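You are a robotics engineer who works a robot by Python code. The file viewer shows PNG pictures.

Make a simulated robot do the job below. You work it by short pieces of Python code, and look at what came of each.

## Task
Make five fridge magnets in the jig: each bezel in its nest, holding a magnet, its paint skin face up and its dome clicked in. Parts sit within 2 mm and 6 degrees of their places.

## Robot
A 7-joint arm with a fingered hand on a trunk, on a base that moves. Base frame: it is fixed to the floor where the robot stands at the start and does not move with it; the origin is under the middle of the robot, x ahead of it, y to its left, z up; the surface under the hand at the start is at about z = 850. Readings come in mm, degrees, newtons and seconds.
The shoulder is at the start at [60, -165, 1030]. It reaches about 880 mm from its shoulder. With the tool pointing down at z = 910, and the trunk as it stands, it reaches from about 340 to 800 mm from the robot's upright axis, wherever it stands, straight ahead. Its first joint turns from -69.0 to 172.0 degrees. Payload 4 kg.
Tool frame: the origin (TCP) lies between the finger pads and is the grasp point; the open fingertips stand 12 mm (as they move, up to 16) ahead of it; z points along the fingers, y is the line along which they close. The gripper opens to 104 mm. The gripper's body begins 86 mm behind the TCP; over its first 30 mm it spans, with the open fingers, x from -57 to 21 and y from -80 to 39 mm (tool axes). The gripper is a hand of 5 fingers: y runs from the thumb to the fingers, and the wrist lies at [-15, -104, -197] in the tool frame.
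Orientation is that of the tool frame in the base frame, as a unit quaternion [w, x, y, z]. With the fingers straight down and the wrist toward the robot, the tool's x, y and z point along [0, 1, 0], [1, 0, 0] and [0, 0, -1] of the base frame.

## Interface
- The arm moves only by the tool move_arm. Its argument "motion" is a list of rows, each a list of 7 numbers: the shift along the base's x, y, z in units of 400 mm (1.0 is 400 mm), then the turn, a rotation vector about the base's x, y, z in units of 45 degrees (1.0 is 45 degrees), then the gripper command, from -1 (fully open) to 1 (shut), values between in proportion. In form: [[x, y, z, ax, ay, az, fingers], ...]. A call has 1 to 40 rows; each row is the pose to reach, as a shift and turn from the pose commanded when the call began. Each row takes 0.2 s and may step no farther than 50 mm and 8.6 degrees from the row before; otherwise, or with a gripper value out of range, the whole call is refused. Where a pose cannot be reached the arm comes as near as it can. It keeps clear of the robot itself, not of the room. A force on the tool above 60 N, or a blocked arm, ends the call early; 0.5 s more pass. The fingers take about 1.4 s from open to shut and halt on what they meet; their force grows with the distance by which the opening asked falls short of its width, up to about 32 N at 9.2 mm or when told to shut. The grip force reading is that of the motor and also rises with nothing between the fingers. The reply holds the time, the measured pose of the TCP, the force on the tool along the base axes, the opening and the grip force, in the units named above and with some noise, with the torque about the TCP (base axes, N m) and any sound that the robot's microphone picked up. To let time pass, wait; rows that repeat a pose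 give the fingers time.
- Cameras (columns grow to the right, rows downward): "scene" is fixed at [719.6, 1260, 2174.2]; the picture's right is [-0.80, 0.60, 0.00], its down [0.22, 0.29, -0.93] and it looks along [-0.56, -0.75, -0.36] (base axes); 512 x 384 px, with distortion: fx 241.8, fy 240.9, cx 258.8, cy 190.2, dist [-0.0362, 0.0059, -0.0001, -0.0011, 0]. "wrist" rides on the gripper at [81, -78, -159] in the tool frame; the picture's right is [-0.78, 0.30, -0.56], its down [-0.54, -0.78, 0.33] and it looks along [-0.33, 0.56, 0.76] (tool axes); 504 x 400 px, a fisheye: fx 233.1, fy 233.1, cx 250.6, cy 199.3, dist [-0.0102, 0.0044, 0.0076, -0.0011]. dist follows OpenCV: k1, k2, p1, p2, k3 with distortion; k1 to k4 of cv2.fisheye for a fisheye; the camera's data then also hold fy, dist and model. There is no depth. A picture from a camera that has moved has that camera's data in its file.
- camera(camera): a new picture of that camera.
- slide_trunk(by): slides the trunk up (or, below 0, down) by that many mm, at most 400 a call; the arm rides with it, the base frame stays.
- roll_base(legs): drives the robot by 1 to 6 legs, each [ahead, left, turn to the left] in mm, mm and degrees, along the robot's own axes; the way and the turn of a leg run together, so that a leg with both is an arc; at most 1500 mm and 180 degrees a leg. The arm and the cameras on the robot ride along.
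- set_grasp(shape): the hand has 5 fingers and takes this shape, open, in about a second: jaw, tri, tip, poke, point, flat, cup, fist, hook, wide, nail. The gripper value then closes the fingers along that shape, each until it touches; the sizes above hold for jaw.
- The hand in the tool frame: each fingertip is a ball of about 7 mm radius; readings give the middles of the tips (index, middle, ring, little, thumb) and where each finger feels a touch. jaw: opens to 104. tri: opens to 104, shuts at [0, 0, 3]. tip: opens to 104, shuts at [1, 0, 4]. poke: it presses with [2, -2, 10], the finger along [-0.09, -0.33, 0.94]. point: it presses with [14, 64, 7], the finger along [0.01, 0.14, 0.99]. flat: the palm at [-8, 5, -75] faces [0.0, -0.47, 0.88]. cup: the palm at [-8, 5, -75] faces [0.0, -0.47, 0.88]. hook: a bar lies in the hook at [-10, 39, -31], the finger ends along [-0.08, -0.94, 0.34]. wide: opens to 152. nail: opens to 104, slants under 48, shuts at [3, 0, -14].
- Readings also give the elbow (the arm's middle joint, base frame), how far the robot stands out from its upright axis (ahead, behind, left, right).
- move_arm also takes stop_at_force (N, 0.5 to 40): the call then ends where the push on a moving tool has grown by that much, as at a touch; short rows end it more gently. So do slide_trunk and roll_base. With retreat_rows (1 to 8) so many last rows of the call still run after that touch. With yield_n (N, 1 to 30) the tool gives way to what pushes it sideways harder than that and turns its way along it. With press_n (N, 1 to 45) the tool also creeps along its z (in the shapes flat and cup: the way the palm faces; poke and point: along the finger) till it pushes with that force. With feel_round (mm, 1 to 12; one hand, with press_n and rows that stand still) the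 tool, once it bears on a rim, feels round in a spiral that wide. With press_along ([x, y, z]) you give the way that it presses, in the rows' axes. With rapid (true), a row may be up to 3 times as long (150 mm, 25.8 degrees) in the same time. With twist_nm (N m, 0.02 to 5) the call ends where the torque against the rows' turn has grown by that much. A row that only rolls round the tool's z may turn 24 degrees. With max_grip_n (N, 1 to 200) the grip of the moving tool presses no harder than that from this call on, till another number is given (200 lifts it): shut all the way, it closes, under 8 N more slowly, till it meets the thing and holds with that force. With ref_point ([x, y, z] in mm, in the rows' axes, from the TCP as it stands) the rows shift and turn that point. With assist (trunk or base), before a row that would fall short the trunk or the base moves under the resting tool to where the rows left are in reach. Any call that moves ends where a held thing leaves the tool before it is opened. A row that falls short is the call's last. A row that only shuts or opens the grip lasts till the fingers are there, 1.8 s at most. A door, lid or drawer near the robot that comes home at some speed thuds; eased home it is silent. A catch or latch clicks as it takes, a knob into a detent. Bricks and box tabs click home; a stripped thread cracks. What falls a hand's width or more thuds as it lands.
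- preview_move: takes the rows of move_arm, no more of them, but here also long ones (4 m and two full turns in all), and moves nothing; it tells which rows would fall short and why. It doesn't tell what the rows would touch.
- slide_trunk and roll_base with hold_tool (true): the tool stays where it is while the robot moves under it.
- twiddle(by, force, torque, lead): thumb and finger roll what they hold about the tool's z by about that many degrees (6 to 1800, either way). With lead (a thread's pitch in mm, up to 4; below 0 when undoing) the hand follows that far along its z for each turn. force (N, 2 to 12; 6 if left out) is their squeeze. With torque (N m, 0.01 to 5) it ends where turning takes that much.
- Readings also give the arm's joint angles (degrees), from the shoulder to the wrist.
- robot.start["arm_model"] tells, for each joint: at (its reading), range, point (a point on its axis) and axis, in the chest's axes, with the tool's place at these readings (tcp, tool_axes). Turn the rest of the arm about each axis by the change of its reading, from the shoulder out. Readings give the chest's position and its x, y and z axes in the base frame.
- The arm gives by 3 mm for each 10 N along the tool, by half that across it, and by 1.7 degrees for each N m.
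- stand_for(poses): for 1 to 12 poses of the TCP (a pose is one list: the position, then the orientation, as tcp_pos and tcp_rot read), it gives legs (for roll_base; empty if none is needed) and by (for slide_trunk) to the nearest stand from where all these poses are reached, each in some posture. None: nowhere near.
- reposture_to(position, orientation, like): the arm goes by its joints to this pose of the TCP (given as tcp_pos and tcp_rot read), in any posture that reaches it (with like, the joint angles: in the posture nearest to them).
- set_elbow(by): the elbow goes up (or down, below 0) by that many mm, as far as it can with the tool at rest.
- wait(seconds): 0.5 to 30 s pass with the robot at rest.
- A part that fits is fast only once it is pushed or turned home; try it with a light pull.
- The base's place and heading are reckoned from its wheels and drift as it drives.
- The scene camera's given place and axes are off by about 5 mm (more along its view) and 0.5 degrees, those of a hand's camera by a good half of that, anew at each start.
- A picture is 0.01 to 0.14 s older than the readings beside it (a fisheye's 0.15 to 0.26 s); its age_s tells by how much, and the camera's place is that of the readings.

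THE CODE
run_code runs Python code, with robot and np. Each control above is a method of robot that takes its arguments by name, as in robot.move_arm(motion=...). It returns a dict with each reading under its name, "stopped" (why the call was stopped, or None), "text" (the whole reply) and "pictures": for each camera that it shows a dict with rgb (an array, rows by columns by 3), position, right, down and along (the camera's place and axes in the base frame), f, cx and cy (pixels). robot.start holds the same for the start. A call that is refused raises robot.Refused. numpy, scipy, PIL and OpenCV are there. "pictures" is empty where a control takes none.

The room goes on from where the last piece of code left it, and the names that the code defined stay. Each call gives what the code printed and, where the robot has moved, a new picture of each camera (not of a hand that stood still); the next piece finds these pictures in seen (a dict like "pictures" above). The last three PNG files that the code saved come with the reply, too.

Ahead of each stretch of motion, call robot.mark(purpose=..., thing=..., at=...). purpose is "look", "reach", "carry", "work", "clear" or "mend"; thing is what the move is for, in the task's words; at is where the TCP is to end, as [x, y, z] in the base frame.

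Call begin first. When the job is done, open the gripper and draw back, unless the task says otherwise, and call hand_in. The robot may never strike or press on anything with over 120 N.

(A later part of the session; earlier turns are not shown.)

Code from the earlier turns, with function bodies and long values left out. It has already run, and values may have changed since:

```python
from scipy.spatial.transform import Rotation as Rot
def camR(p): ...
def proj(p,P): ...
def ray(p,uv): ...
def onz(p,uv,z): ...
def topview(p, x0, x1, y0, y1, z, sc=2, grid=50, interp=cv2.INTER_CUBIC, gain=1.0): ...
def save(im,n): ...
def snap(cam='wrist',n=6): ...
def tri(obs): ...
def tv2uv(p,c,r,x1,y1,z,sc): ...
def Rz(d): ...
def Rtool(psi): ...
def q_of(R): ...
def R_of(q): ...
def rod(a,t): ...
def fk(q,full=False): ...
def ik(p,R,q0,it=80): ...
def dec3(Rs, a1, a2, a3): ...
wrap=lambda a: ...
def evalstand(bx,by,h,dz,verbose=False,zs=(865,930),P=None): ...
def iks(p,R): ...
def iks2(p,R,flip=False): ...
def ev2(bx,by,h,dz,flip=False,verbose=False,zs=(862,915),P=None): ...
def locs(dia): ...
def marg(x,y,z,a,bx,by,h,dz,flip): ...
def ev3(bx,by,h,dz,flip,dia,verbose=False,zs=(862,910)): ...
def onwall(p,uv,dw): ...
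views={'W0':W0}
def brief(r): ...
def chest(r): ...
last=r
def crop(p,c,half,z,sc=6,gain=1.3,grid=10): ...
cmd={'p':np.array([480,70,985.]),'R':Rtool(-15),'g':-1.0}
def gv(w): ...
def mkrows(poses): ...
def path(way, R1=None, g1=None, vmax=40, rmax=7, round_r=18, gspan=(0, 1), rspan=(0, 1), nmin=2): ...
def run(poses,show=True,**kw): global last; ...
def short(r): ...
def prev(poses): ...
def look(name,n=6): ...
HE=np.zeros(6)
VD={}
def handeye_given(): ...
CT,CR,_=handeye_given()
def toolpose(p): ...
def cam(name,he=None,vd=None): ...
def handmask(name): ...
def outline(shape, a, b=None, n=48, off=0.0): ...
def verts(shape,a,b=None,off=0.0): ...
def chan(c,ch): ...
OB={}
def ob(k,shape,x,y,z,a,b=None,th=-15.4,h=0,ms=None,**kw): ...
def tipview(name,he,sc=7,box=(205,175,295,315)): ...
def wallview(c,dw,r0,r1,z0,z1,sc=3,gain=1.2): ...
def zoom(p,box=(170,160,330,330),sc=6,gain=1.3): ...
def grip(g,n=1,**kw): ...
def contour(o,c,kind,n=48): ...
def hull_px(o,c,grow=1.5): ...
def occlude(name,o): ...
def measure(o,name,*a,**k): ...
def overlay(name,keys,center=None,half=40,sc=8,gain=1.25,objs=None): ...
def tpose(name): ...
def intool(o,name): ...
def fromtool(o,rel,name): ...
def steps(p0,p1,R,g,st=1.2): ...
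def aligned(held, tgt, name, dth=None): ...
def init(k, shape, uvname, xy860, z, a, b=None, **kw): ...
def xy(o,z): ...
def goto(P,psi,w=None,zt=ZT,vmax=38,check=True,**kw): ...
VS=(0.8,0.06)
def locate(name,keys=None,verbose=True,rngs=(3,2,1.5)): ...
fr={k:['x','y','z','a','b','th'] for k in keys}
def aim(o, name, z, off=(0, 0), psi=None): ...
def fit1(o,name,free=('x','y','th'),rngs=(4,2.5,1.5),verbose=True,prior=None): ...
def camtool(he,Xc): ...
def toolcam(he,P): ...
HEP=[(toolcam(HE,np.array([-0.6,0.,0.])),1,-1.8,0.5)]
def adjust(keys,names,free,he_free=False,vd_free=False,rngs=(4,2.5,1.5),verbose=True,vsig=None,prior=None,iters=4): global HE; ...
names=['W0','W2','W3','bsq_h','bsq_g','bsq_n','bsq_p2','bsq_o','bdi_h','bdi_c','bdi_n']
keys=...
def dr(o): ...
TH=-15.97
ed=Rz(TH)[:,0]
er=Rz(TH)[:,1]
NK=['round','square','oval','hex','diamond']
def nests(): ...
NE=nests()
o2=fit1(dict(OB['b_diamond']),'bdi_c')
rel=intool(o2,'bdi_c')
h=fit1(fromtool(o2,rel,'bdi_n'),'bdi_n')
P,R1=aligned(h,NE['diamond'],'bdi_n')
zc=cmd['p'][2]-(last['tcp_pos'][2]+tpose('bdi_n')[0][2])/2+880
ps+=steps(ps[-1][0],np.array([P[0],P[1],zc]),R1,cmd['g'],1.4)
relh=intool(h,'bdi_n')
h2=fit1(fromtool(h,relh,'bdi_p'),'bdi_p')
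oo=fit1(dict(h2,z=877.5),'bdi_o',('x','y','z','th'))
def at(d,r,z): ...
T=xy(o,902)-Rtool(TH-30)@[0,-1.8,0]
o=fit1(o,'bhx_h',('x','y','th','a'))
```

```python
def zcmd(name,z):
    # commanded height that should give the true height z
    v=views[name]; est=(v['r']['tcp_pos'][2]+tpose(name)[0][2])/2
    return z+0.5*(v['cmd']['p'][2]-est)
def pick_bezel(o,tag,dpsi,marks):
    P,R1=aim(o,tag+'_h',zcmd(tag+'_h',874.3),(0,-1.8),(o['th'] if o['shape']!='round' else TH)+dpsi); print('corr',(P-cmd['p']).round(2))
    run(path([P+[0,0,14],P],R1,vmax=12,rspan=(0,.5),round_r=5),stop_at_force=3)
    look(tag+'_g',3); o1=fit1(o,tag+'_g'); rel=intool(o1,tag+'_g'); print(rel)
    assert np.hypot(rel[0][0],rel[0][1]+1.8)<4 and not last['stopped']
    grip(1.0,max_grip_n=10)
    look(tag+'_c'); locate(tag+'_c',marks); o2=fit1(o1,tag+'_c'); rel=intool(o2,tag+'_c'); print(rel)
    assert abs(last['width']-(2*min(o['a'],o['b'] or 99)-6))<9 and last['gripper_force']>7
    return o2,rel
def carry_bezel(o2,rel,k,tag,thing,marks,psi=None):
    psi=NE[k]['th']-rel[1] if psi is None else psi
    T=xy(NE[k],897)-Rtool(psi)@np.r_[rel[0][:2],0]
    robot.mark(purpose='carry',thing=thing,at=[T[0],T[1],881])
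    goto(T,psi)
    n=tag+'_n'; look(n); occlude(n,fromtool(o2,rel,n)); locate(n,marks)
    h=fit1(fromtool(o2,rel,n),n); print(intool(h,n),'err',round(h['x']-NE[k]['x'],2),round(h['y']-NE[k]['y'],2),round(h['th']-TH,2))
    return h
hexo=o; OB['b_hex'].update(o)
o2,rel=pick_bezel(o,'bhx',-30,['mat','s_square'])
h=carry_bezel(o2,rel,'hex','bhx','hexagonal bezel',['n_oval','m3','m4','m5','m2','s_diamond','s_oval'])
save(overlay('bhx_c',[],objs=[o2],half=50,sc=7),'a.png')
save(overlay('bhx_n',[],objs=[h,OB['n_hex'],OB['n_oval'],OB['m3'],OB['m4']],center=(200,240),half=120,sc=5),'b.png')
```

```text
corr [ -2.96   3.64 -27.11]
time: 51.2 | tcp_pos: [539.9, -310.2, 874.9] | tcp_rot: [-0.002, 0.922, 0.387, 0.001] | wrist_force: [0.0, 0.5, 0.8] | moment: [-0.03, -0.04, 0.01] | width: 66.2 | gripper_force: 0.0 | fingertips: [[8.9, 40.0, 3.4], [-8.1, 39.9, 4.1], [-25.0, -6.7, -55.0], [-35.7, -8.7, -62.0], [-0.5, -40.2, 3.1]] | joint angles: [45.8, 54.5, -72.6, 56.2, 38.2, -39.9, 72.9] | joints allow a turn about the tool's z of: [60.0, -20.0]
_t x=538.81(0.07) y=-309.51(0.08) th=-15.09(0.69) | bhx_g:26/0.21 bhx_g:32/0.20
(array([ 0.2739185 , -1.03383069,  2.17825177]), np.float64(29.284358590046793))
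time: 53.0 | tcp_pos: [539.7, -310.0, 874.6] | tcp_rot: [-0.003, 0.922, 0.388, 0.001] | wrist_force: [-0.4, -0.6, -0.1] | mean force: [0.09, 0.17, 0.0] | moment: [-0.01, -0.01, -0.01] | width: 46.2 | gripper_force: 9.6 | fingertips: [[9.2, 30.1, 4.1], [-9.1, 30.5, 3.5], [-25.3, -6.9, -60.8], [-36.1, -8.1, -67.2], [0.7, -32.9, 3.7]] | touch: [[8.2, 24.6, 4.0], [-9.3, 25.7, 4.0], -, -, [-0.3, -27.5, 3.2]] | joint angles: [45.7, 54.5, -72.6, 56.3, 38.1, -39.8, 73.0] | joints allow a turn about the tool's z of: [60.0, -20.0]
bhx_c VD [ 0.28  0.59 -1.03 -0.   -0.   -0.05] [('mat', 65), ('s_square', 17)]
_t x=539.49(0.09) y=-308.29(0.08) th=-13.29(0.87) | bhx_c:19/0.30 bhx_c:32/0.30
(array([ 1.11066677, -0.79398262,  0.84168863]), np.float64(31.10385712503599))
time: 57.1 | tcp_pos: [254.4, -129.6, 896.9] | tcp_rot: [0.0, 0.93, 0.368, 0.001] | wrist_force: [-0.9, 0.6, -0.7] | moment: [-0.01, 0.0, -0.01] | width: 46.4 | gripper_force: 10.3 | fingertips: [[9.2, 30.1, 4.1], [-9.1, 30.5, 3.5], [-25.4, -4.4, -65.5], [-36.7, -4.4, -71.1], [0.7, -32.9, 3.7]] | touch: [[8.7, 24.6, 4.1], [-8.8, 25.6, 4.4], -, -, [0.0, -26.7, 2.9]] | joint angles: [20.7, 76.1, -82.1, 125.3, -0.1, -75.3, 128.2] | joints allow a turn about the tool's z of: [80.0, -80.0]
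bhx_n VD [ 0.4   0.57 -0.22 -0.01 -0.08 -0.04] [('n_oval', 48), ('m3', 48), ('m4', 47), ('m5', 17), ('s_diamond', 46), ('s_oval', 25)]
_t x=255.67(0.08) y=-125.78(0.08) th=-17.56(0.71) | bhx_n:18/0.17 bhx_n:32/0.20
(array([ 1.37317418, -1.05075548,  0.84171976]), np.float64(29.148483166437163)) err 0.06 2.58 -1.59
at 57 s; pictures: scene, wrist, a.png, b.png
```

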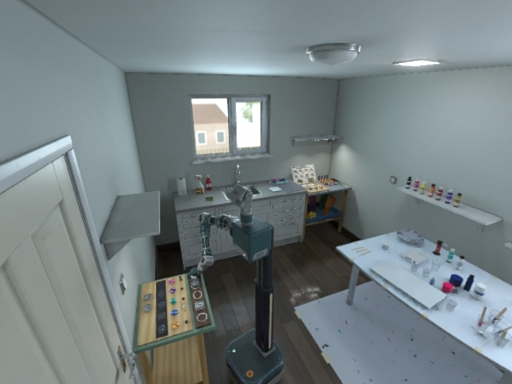

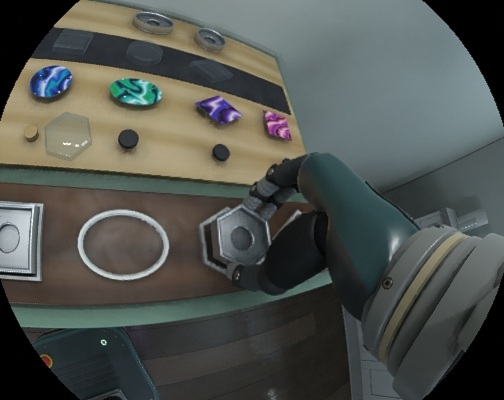

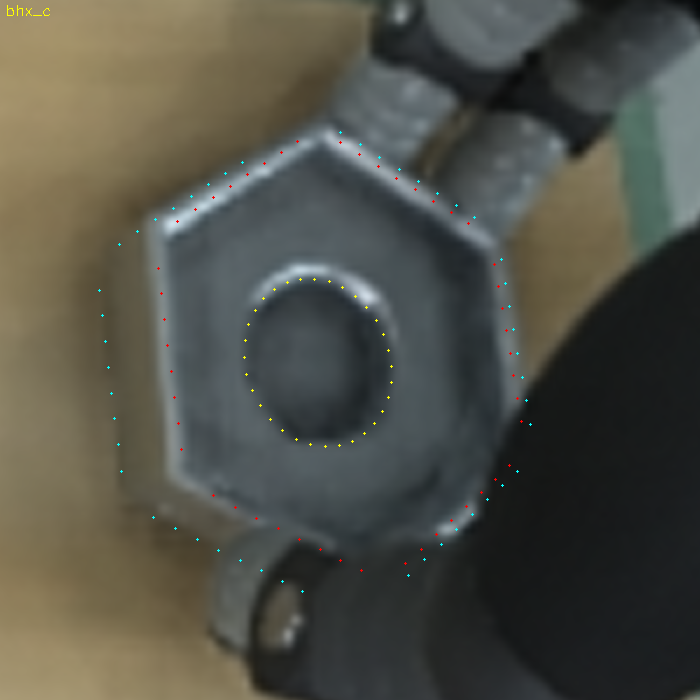

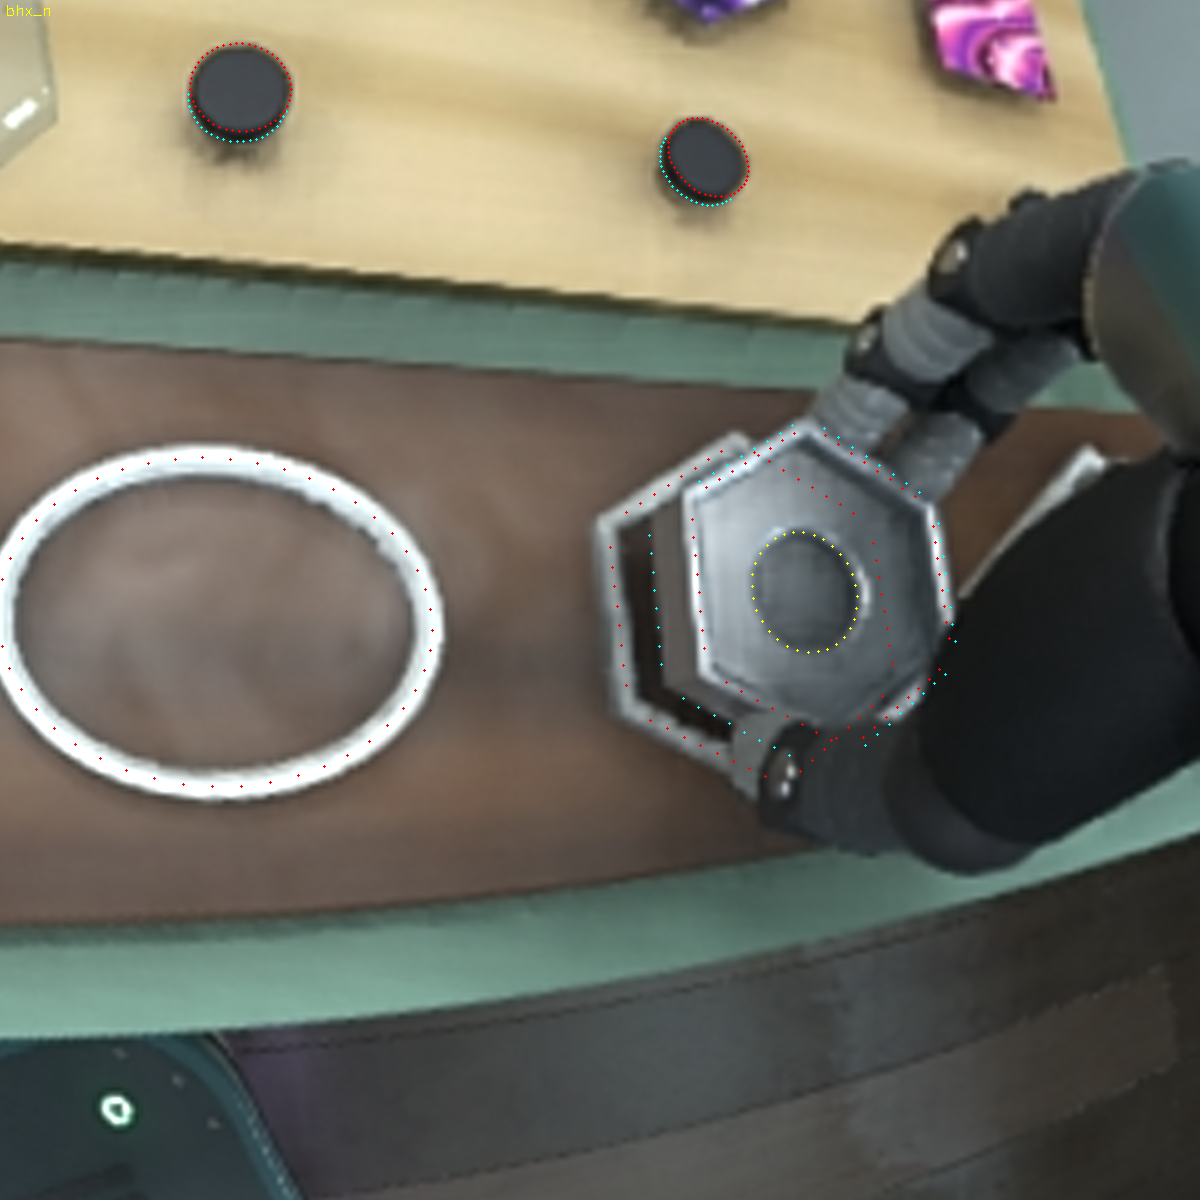

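```python
def place_bezel(h,k,tag,thing,marks,wopen,dth=None):
    n=tag+'_n'; P,R1=aligned(h,NE[k],n,dth)
    zc=cmd['p'][2]-(last['tcp_pos'][2]+tpose(n)[0][2])/2+880
    ps=path([P-[0,0,6],[P[0],P[1],zc+4]],R1,vmax=6,rspan=(0,.6),round_r=3)
    ps+=steps(ps[-1][0],np.array([P[0],P[1],zc]),R1,cmd['g'],1.4)
    run(ps,stop_at_force=2); cmd['p'][:2]=P[:2]
    relh=intool(h,n); n=tag+'_p'; look(n); occlude(n,fromtool(h,relh,n)); locate(n,marks); h2=fit1(fromtool(h,relh,n),n)
    e=np.array([h2['x']-NE[k]['x'],h2['y']-NE[k]['y']]); print('z',h2['z'].round(1),'err',e.round(2))
    if np.hypot(*e)>1.3 or h2['z']>883: return h2,False
    robot.mark(purpose='clear',thing=thing,at=cmd['p'].tolist())
    grip(gv(wopen)); n=tag+'_o'; look(n); occlude(n,h2); locate(n,marks)
    oo=fit1(dict(h2,z=877.5),n,('x','y','z','th')); OB['B_'+k]=dict(oo,held=False,h=14.5,t0=last['time'])
    e=np.array([oo['x']-NE[k]['x'],oo['y']-NE[k]['y']]); print('seated z',oo['z'].round(1),'err',e.round(2))
    return oo,(oo['z']<879.2 and np.hypot(*e)<2)
oo,ok=place_bezel(h,'hex','bhx','hexagonal bezel',['n_oval','m3','m4','s_diamond','s_oval'],64,dth=1.0)
save(overlay('bhx_o' if 'bhx_o' in views else 'bhx_p',[],objs=[oo,OB['n_hex']],half=50,sc=7),'a.png')
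assert ok
for k in('b_oval','b_round'): OB[k].update(fit1(OB[k],['bhx_h','bhx_c'],('x','y','th','a','b')))
o=OB['b_oval']; print(dr(o)); T=xy(o,902)-Rtool(TH)@[0,-1.8,0]
robot.mark(purpose='reach',thing='oval bezel',at=[T[0],T[1],874])
goto(T,TH,61)
p=look('bov_h'); locate('bov_h',['mat','s_round','s_oval','s_hex'])
o=fit1(o,'bov_h',('x','y','th','a','b')); print(intool(o,'bov_h'))
save(overlay('bov_h',[],objs=[o],half=55,sc=7),'b.png')
```

```text
time: 59.1 | tcp_pos: [255.2, -131.6, 883.5] | tcp_rot: [0.0, 0.928, 0.373, 0.0] | wrist_force: [-0.2, 0.1, -1.0] | moment: [-0.02, 0.02, 0.04] | width: 46.5 | gripper_force: 10.3 | fingertips: [[9.2, 30.1, 4.1], [-8.2, 29.0, 4.6], [-25.4, -4.4, -65.5], [-36.7, -4.4, -71.1], [0.7, -32.9, 3.7]] | touch: [[9.1, 25.4, 3.8], [-6.8, 23.6, 4.4], -, -, [0.5, -27.2, 2.8]] | joint angles: [19.8, 75.0, -82.4, 122.6, -1.4, -73.3, 128.5] | joints allow a turn about the tool's z of: [90.0, -80.0] | stopped in row 7: the force on the tool changed by as much as was asked; the commanded pose now lies on the row's line, as far along as the tool got
bhx_p VD [ 0.73 -0.44 -0.46 -0.05 -0.08  0.02] [('n_oval', 47), ('m3', 48), ('m4', 48), ('s_diamond', 46), ('s_oval', 28)]
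_t x=255.38(0.08) y=-128.38(0.08) th=-15.99(0.76) | bhx_p:17/0.21 bhx_p:32/0.20
z 881.5 err [-0.23 -0.02]
time: 60.6 | tcp_pos: [255.4, -131.9, 883.6] | tcp_rot: [0.0, 0.928, 0.373, 0.0] | wrist_force: [0.1, 0.2, 0.4] | mean force: [0.02, 0.34, 0.25] | moment: [-0.01, -0.01, -0.01] | width: 63.3 | gripper_force: 0.0 | fingertips: [[9.3, 38.7, 4.2], [-8.4, 37.7, 4.5], [-24.7, -6.5, -57.8], [-35.8, -9.1, -62.4], [-0.7, -40.3, 3.5]] | joint angles: [19.9, 75.0, -82.3, 122.6, -1.3, -73.3, 128.4] | joints allow a turn about the tool's z of: [90.0, -80.0]
bhx_o VD [ 0.77 -0.54 -0.31 -0.05 -0.07  0.01] [('n_oval', 45), ('m3', 48), ('m4', 48), ('s_diamond', 46), ('s_oval', 27)]
_t x=255.39(0.08) y=-127.63(0.30) z=877.74(0.47) th=-15.36(0.59) | bhx_o:27/0.10 bhx_o:32/0.19
seated z 877.7 err [-0.22  0.74]
_t x=596.12(0.06) y=-123.27(0.09) th=-14.08(0.49) a=32.72(0.13) b=23.14(0.07) | bhx_h:26/0.09 bhx_h:23/0.46 bhx_c:24/0.18 bhx_c:17/0.26
_t x=569.45(0.04) y=-217.88(0.04) a=27.51(0.03) | bhx_h:48/0.10 bhx_h:32/0.80 bhx_c:48/0.11 bhx_c:32/0.88
[607.03  45.5 ]
time: 64.0 | tcp_pos: [598.6, -125.3, 900.9] | tcp_rot: [-0.001, 0.8, 0.6, 0.001] | wrist_force: [0.6, -0.2, -0.6] | moment: [-0.01, -0.01, 0.05] | width: 61.2 | gripper_force: 0.2 | fingertips: [[9.6, 38.1, 3.6], [-8.4, 37.7, 4.5], [-25.4, -7.1, -55.5], [-35.8, -8.5, -62.0], [-0.3, -39.3, 3.8]] | joint angles: [51.8, 47.3, -76.9, 68.6, 36.7, -41.2, 59.8] | joints allow a turn about the tool's z of: [90.0, -20.0]
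bov_h VD [ 0.13  0.87  1.01 -0.03  0.01  0.03] [('mat', 104), ('s_round', 20), ('s_oval', 7)]
_t x=596.76(0.08) y=-120.87(0.08) th=-15.37(0.57) a=33.39(0.15) b=22.99(0.10) | bov_h:38/0.10 bov_h:32/0.18
(array([ 1.06451731, -1.9609919 , 29.490427  ]), np.float64(0.843109966162487))
at 64 s; pictures: scene, wrist, a.png, b.png
```

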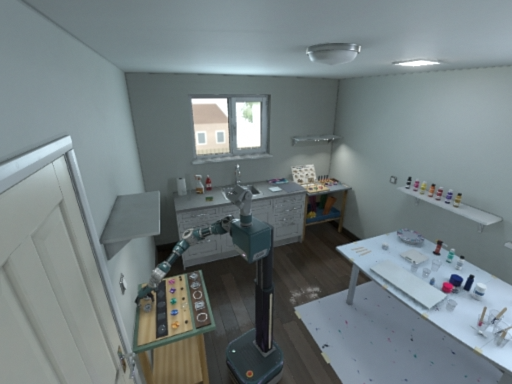

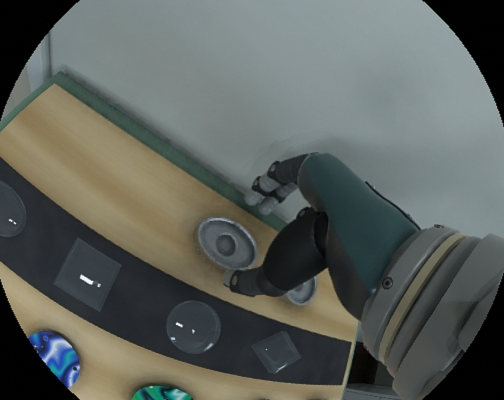

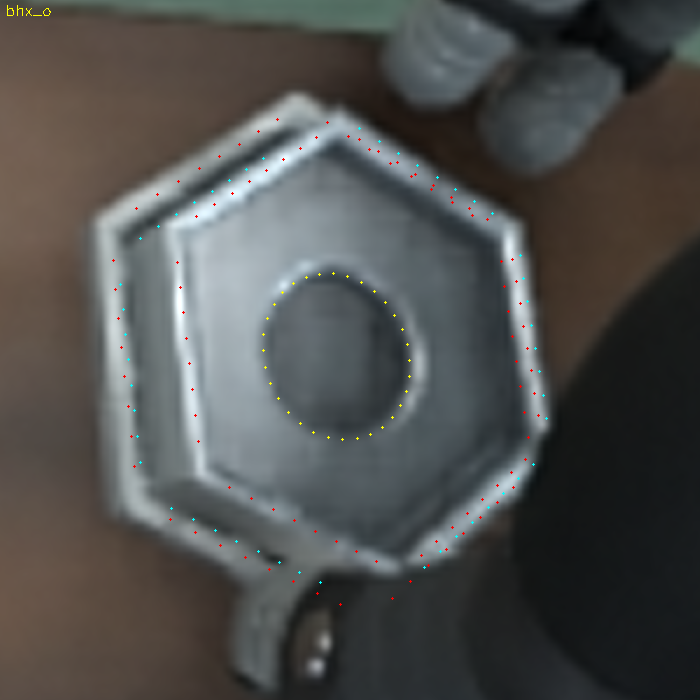

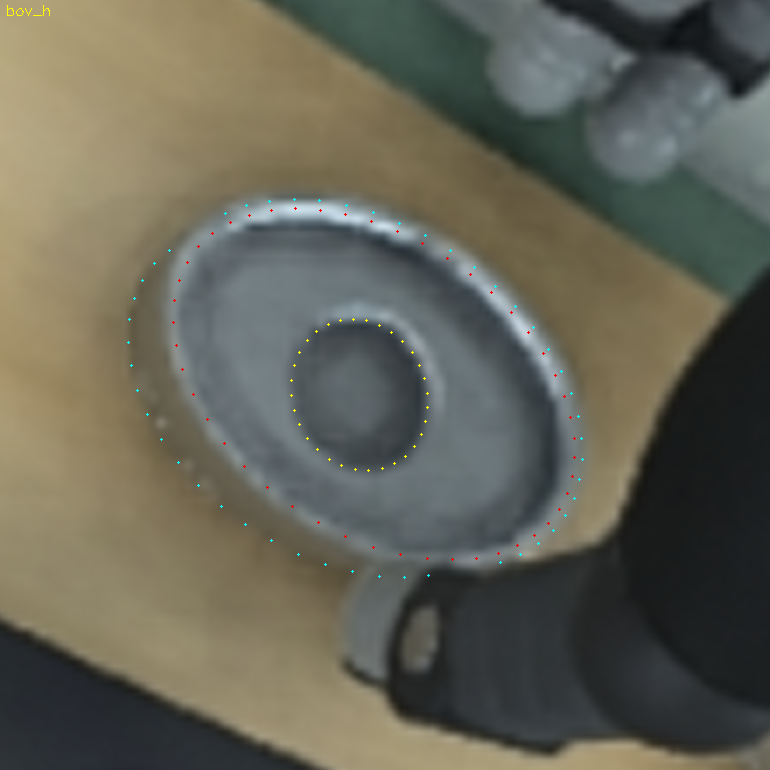

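```python
OB['b_oval'].update(o)
o2,rel=pick_bezel(o,'bov',0,['mat','s_round'])
mk=['n_round','m1','s_hex','s_round']
h=carry_bezel(o2,rel,'oval','bov','oval bezel',mk)
save(overlay('bov_c',[],objs=[o2],half=50,sc=7),'a.png')
save(overlay('bov_n',[],objs=[h,OB['n_oval'],OB['n_round'],OB['n_square'],OB['m1']],center=(190,190),half=120,sc=5),'b.png')
```

```text
corr [  0.16   1.21 -27.6 ]
time: 65.7 | tcp_pos: [598.5, -123.8, 872.5] | tcp_rot: [-0.002, 0.794, 0.608, 0.0] | wrist_force: [-0.1, -0.1, 0.1] | moment: [-0.03, 0.01, -0.02] | width: 61.2 | gripper_force: 0.1 | fingertips: [[9.6, 38.1, 3.6], [-8.4, 37.7, 4.5], [-25.4, -7.1, -55.5], [-35.8, -8.5, -62.0], [-0.3, -39.3, 3.8]] | joint angles: [49.9, 44.6, -77.0, 63.5, 36.3, -37.2, 58.5] | joints allow a turn about the tool's z of: [80.0, -20.0]
_t x=598.09(0.09) y=-121.92(0.08) th=-13.10(0.72) | bov_g:17/0.16 bov_g:32/0.19
(array([ 0.65382568, -0.620581  , -0.38455463]), np.float64(2.116477805407351))
time: 67.0 | tcp_pos: [598.5, -124.1, 872.6] | tcp_rot: [-0.002, 0.794, 0.608, 0.0] | wrist_force: [0.3, 0.1, -0.1] | mean force: [0.01, 0.18, -0.1] | moment: [0.02, -0.01, 0.01] | width: 43.1 | gripper_force: 9.9 | fingertips: [[7.9, 27.5, 4.0], [-9.6, 26.9, 4.1], [-25.4, -7.4, -58.1], [-35.8, -7.9, -64.0], [-0.5, -29.7, 3.5]] | touch: [[7.8, 23.7, 4.5], [-7.7, 22.1, 4.1], -, -, [0.2, -23.7, 3.3]] | joint angles: [50.0, 44.6, -77.0, 63.5, 36.3, -37.3, 58.5] | joints allow a turn about the tool's z of: [80.0, -20.0]
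bov_c VD [-0.85  1.37 -0.11  0.04  0.01  0.07] [('mat', 76), ('s_round', 12)]
_t x=596.96(0.10) y=-120.40(0.08) th=-12.84(0.85) | bov_c:14/0.25 bov_c:32/0.16
(array([ 0.71791454, -1.07571249, -0.53055995]), np.float64(2.3399410296281484))
time: 70.5 | tcp_pos: [282.9, -35.1, 895.7] | tcp_rot: [0.0, 0.81, 0.586, 0.002] | wrist_force: [-0.5, -0.8, -0.5] | moment: [0.01, -0.01, 0.02] | width: 41.1 | gripper_force: 9.9 | fingertips: [[9.6, 26.6, 3.9], [-9.2, 26.1, 3.7], [-25.5, -5.4, -64.6], [-36.5, -6.2, -71.2], [-0.5, -29.7, 3.5]] | touch: [[8.1, 21.5, 4.4], [-7.2, 22.1, 4.0], -, -, [0.3, -24.9, 3.0]] | joint angles: [22.3, 68.5, -82.7, 126.4, -7.5, -68.7, 106.1] | joints allow a turn about the tool's z of: [90.0, -60.0]
bov_n VD [ 1.43 -0.21  0.55  0.02 -0.03 -0.02] [('n_round', 48), ('m1', 48), ('s_hex', 42), ('s_round', 43)]
_t x=282.72(0.09) y=-32.34(0.09) th=-19.79(0.80) | bov_n:18/0.21 bov_n:30/0.21
(array([ 0.81165195, -1.0953461 , -0.53042579]), np.float64(-1.4624617636252388)) err -0.32 0.17 -3.82
at 71 s; pictures: scene, wrist, a.png, b.png
```

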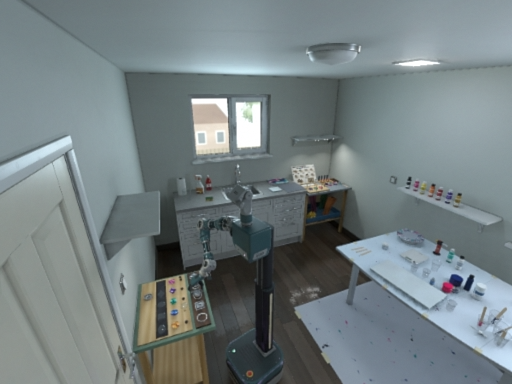

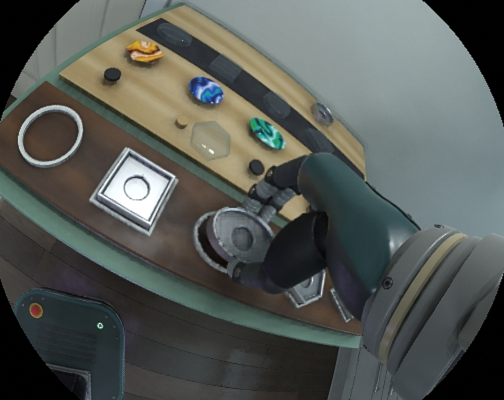

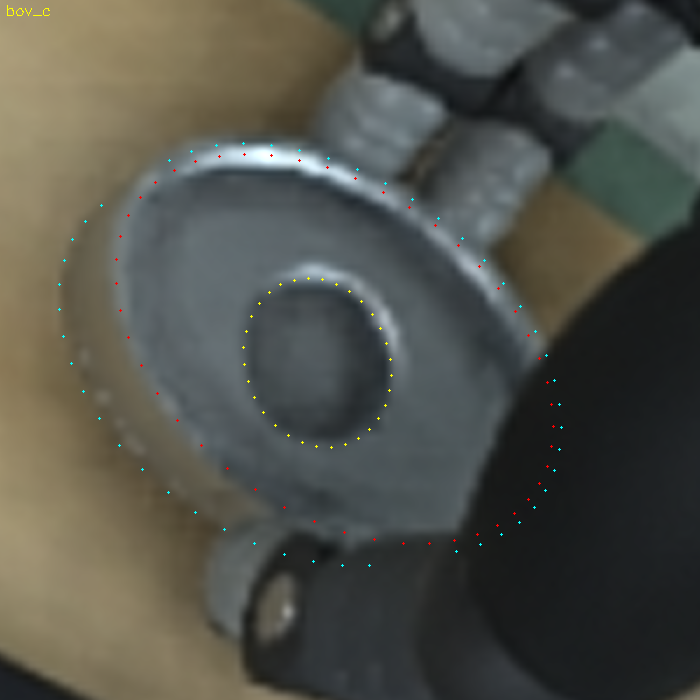

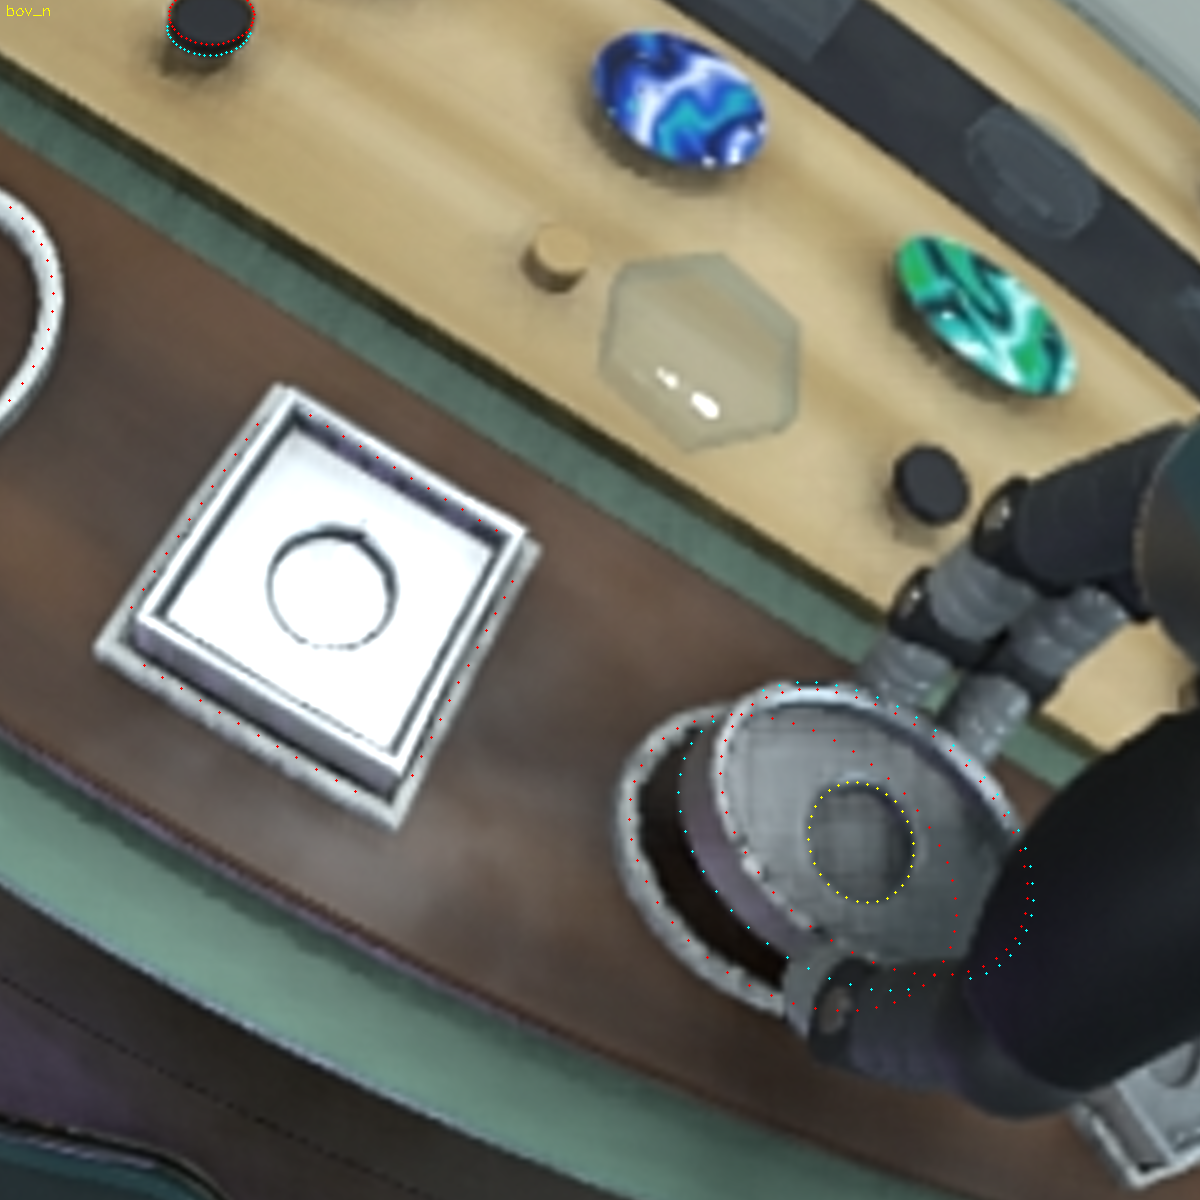

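```python
for n,oo_ in(('bov_c',o2),('bov_n',h)):
    t_=fit1(oo_,n,('x','y','th','rx','ry'),prior={'rx':(0,3),'ry':(0,3)}); print(intool(t_,n))
mk=['n_round','m1','s_hex','s_round','m3']
oo,ok=place_bezel(h,'oval','bov','oval bezel',mk,60,dth=2.8)
save(overlay('bov_o' if 'bov_o' in views else 'bov_p',[],objs=[oo,OB['n_oval']],half=50,sc=7),'a.png')
assert ok
o=OB['b_round']; print(dr(o)); T=xy(o,902)-Rtool(TH-10)@[0,-1.8,0]
robot.mark(purpose='reach',thing='round bezel',at=[T[0],T[1],874])
goto(T,TH-10,68)
p=look('bro_h'); locate('bro_h',['mat','s_diamond','s_oval','s_square'])
o=fit1(o,'bro_h',('x','y','a')); print(intool(o,'bro_h'))
save(overlay('bro_h',[],objs=[o],half=55,sc=7),'b.png')
```

```text
_t x=597.07(0.16) y=-120.49(0.08) th=-12.25(1.02) rx=0.57(0.50) ry=0.45(0.94) | bov_c:13/0.15 bov_c:32/0.17
(array([ 0.65135723, -0.95385739, -0.53142832]), np.float64(2.934916133122499))
_t x=282.66(0.11) y=-32.31(0.09) th=-20.96(1.23) rx=-0.16(0.51) ry=-0.60(0.81) | bov_n:17/0.12 bov_n:28/0.20
(array([ 0.82396866, -1.16875271, -0.53048849]), np.float64(-2.6305144410074384))
time: 72.2 | tcp_pos: [283.6, -34.9, 880.9] | tcp_rot: [-0.001, 0.796, 0.605, 0.0] | wrist_force: [0.3, 1.0, 0.3] | moment: [-0.01, -0.04, -0.01] | width: 40.5 | gripper_force: 9.9 | fingertips: [[9.6, 26.6, 3.9], [-7.8, 25.8, 3.2], [-25.0, -3.8, -64.4], [-36.5, -6.2, -71.2], [-1.2, -29.6, 3.0]] | touch: [[9.1, 21.7, 3.9], [-7.3, 22.2, 4.8], -, -, [-0.6, -25.4, 3.3]] | joint angles: [21.8, 67.8, -83.2, 123.5, -9.1, -65.0, 105.1] | joints allow a turn about the tool's z of: [100.0, -80.0]
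bov_p VD [-0.34  1.11  0.45  0.06 -0.04  0.03] [('n_round', 48), ('m1', 48), ('s_hex', 40), ('s_round', 44), ('m3', 39)]
_t x=282.81(0.09) y=-31.03(0.08) th=-15.27(0.86) | bov_p:12/0.16 bov_p:31/0.24
z 881.4 err [-0.23  1.47]
Traceback (most recent call last):
  File "code42", line 7, in <module>
    assert ok
           ^^
AssertionError
at 72 s; pictures: scene, wrist, a.png
```

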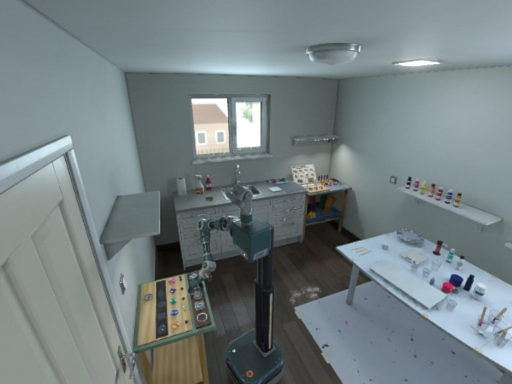

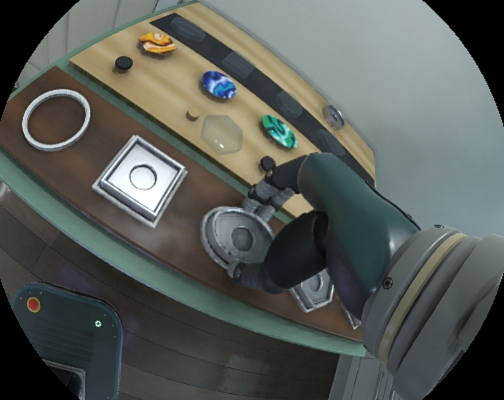

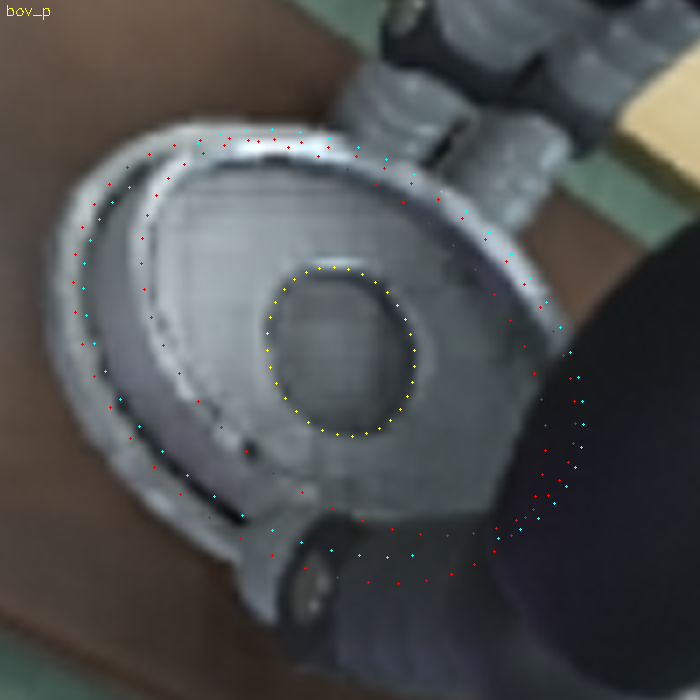

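```python
P,R1=aligned(oo,NE['oval'],'bov_p',0); z0=cmd['p'][2]
run([(np.array([P[0],P[1],z0-dz]),R1,1.0) for dz in(0.3,1.0,1.8)],stop_at_force=2); cmd['p'][:2]=P[:2]
robot.mark(purpose='clear',thing='oval bezel',at=cmd['p'].tolist())
grip(gv(60)); n='bov_o'; look(n); occlude(n,oo); locate(n,mk)
oo=fit1(dict(oo,z=877.5,**NE['oval']),n,('x','y','z','th')); OB['B_oval']=dict(oo,held=False,h=14.5,t0=last['time']); print(NE['oval'])
save(overlay(n,[],objs=[oo,OB['n_oval']],half=50,sc=7),'a.png')
assert oo['z']<879.2
o=OB['b_round']; print(dr(o)); T=xy(o,902)-Rtool(TH-10)@[0,-1.8,0]
robot.mark(purpose='reach',thing='round bezel',at=[T[0],T[1],874])
goto(T,TH-10,68)
p=look('bro_h'); locate('bro_h',['mat','s_diamond','s_oval','s_square'])
o=fit1(o,'bro_h',('x','y','a')); print(intool(o,'bro_h'))
save(overlay('bro_h',[],objs=[o],half=55,sc=7),'b.png')
```

```text
time: 73.4 | tcp_pos: [284.5, -36.3, 881.0] | tcp_rot: [-0.001, 0.797, 0.604, 0.0] | wrist_force: [-0.9, 0.8, -0.3] | moment: [-0.02, 0.01, 0.0] | width: 40.5 | gripper_force: 9.6 | fingertips: [[9.4, 26.1, 3.3], [-7.8, 25.8, 3.2], [-25.0, -3.8, -64.4], [-36.5, -6.2, -71.2], [-0.3, -31.4, 3.5]] | touch: [[8.7, 22.1, 3.9], [-7.0, 20.8, 3.3], -, -, [0.8, -24.4, 3.3]] | joint angles: [21.7, 68.0, -83.1, 123.5, -9.0, -64.7, 105.1] | joints allow a turn about the tool's z of: [100.0, -80.0] | stopped in row 3: the force on the tool changed by as much as was asked; the commanded pose now lies on the row's line, as far along as the tool got
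time: 74.9 | tcp_pos: [284.7, -36.7, 880.5] | tcp_rot: [-0.001, 0.796, 0.605, 0.0] | wrist_force: [0.5, 0.1, -0.5] | mean force: [-0.05, 0.38, 0.13] | moment: [0.04, 0.02, -0.04] | width: 60.1 | gripper_force: 0.0 | fingertips: [[9.0, 36.8, 3.7], [-8.8, 37.3, 3.9], [-24.8, -6.1, -57.0], [-36.2, -8.5, -64.6], [-0.4, -37.8, 2.5]] | joint angles: [21.7, 68.0, -83.1, 123.4, -9.1, -64.6, 105.2] | joints allow a turn about the tool's z of: [100.0, -80.0]
bov_o VD [-0.55  0.29  0.71  0.05 -0.04  0.  ] [('n_round', 48), ('m1', 48), ('s_hex', 40), ('s_round', 41), ('m3', 31)]
_t x=282.46(0.21) y=-31.38(0.26) z=877.66(0.51) th=-15.56(0.62) | bov_o:23/0.18 bov_o:32/0.26
{'x': np.float64(283.04470951857843), 'y': np.float64(-32.50851158356363), 'th': -15.97}
[607.42 -52.8 ]
time: 78.3 | tcp_pos: [571.6, -221.2, 902.0] | tcp_rot: [-0.003, 0.847, 0.531, -0.001] | wrist_force: [0.6, 0.3, -0.5] | moment: [-0.01, 0.01, -0.01] | width: 67.6 | gripper_force: 0.0 | fingertips: [[9.4, 39.6, 3.8], [-8.1, 40.3, 2.0], [-25.5, -7.6, -56.1], [-36.1, -8.0, -61.2], [0.2, -41.9, 3.6]] | joint angles: [49.7, 53.9, -75.5, 66.0, 39.5, -39.0, 62.0] | joints allow a turn about the tool's z of: [80.0, -20.0]
bro_h VD [-0.08  0.24  3.26 -0.03  0.03 -0.04] [('mat', 94), ('s_diamond', 9), ('s_oval', 13), ('s_square', 18)]
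_t x=569.15(0.09) y=-217.07(0.08) a=27.13(0.08) | bro_h:37/0.31 bro_h:32/0.25
(array([ 0.2470172 , -2.62436961, 29.64343771]), np.float64(9.96707484952393))
at 78 s; pictures: scene, wrist, a.png, b.png
```

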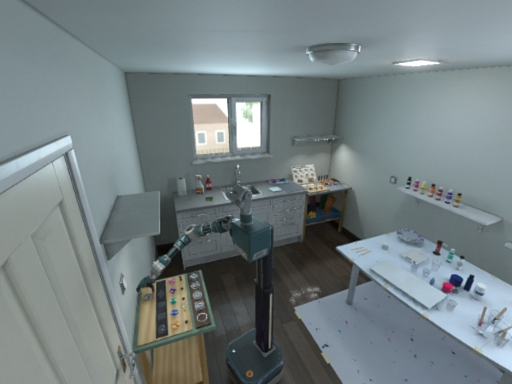

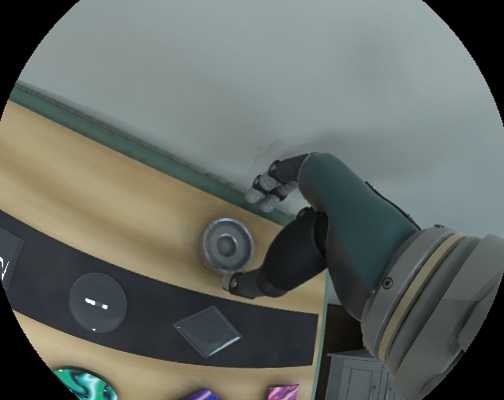

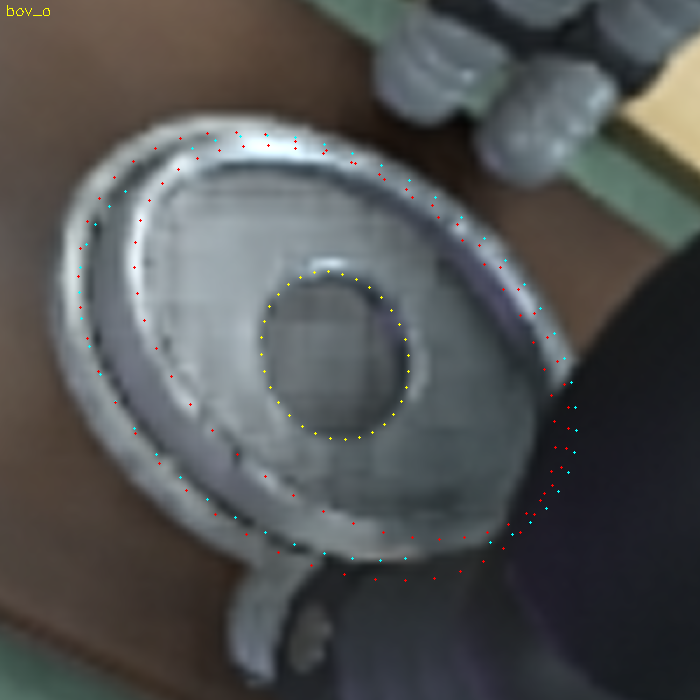

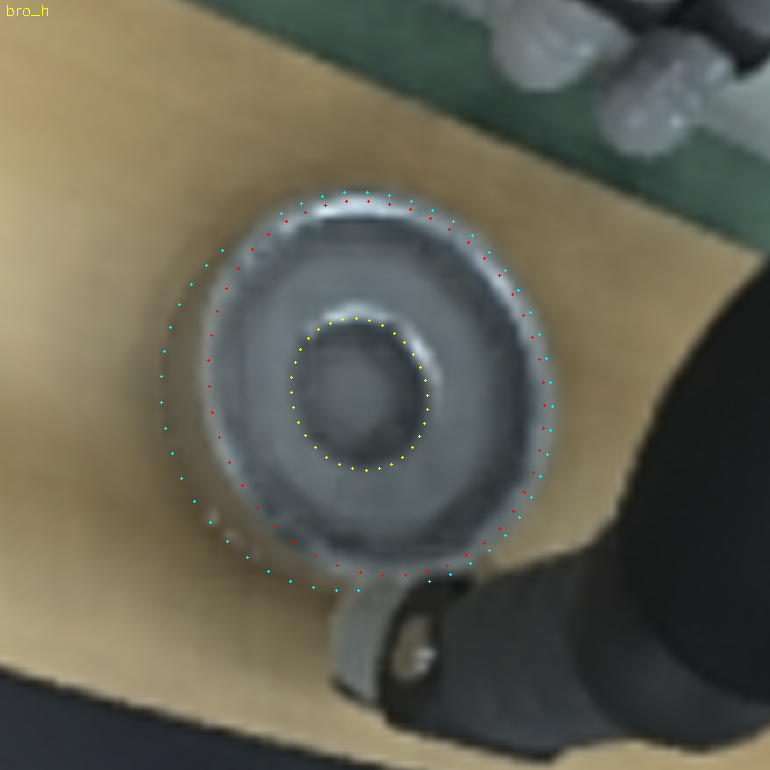

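```python
OB['b_round'].update(o)
o2,rel=pick_bezel(dict(o,a=27.4),'bro',-10,['mat','s_square'])
mk=['m1','s_hex','mat']; OB['mat']['skip']=tuple(OB['mat']['skip'])+('bhx_n','bhx_p','bhx_o','bdi_p','bdi_o','bov_n','bov_p','bov_o')
h=carry_bezel(o2,rel,'round','bro','round bezel',['m1','s_hex','n_round'],psi=10)
save(overlay('bro_c',[],objs=[o2],half=50,sc=7),'a.png')
save(overlay('bro_n',[],objs=[h,OB['n_round'],OB['n_square'],OB['m1'],OB['s_hex']],center=(250,210),half=120,sc=5),'b.png')
```

```text
corr [ -0.73   0.72 -27.91]
time: 80.0 | tcp_pos: [572.3, -217.5, 872.2] | tcp_rot: [-0.002, 0.847, 0.531, -0.001] | wrist_force: [0.4, -0.1, -0.7] | moment: [0.05, -0.01, -0.01] | width: 67.6 | gripper_force: 0.0 | fingertips: [[9.4, 39.6, 3.8], [-8.1, 40.3, 2.0], [-25.5, -7.6, -56.1], [-36.1, -8.0, -61.2], [0.2, -41.9, 3.6]] | joint angles: [47.6, 50.9, -75.3, 60.9, 38.1, -35.7, 62.4] | joints allow a turn about the tool's z of: [70.0, -10.0]
_t x=569.48(0.09) y=-219.41(0.07) | bro_g:17/0.19 bro_g:32/0.13
(array([-0.25757783, -0.97469383, -0.24067642]), np.float64(9.945485104961103))
time: 81.7 | tcp_pos: [571.9, -217.4, 872.0] | tcp_rot: [-0.001, 0.848, 0.53, 0.0] | wrist_force: [-0.1, 0.1, 0.2] | mean force: [-0.06, -0.15, 0.08] | moment: [-0.02, 0.01, 0.04] | width: 49.1 | gripper_force: 9.8 | fingertips: [[8.9, 31.6, 3.4], [-7.6, 31.3, 3.7], [-24.5, -6.6, -60.0], [-36.5, -6.1, -67.0], [0.7, -33.0, 3.4]] | touch: [[7.4, 25.5, 4.4], [-6.7, 26.1, 3.8], -, -, [0.9, -27.9, 3.3]] | joint angles: [47.5, 50.9, -75.3, 61.0, 37.9, -35.8, 62.5] | joints allow a turn about the tool's z of: [70.0, -10.0]
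bro_c VD [ 0.18  1.52 -0.69  0.05 -0.01 -0.03] [('mat', 93), ('s_square', 13)]
_t x=570.14(0.09) y=-217.60(0.08) | bro_c:13/0.30 bro_c:31/0.20
(array([ 0.29019497, -0.17022546, -1.28762365]), np.float64(9.993859252729111))
time: 86.0 | tcp_pos: [338.9, 158.5, 896.2] | tcp_rot: [-0.002, 0.644, 0.765, 0.001] | wrist_force: [-0.5, 0.3, -1.6] | moment: [0.03, 0.03, 0.02] | width: 48.7 | gripper_force: 10.2 | fingertips: [[8.9, 31.6, 3.4], [-7.6, 31.3, 3.7], [-25.2, -5.0, -64.9], [-37.7, -4.6, -71.3], [0.7, -33.0, 3.4]] | touch: [[7.9, 25.4, 3.9], [-7.2, 26.5, 3.6], -, -, [0.0, -28.3, 3.3]] | joint angles: [34.4, 42.4, -87.1, 118.4, -0.1, -69.9, 80.1] | joints allow a turn about the tool's z of: [100.0, -70.0]
bro_n VD [ 0.29 -0.3   0.33 -0.01 -0.01  0.03] [('m1', 11), ('n_round', 11)]
_t x=337.72(0.10) y=157.86(0.09) | bro_n:7/0.41 bro_n:31/0.22
(array([ 0.09150738, -0.44961955, -1.28871331]), np.float64(9.993859252729111)) err -0.2 -1.35 35.78
at 86 s; pictures: scene, wrist, a.png, b.png
```

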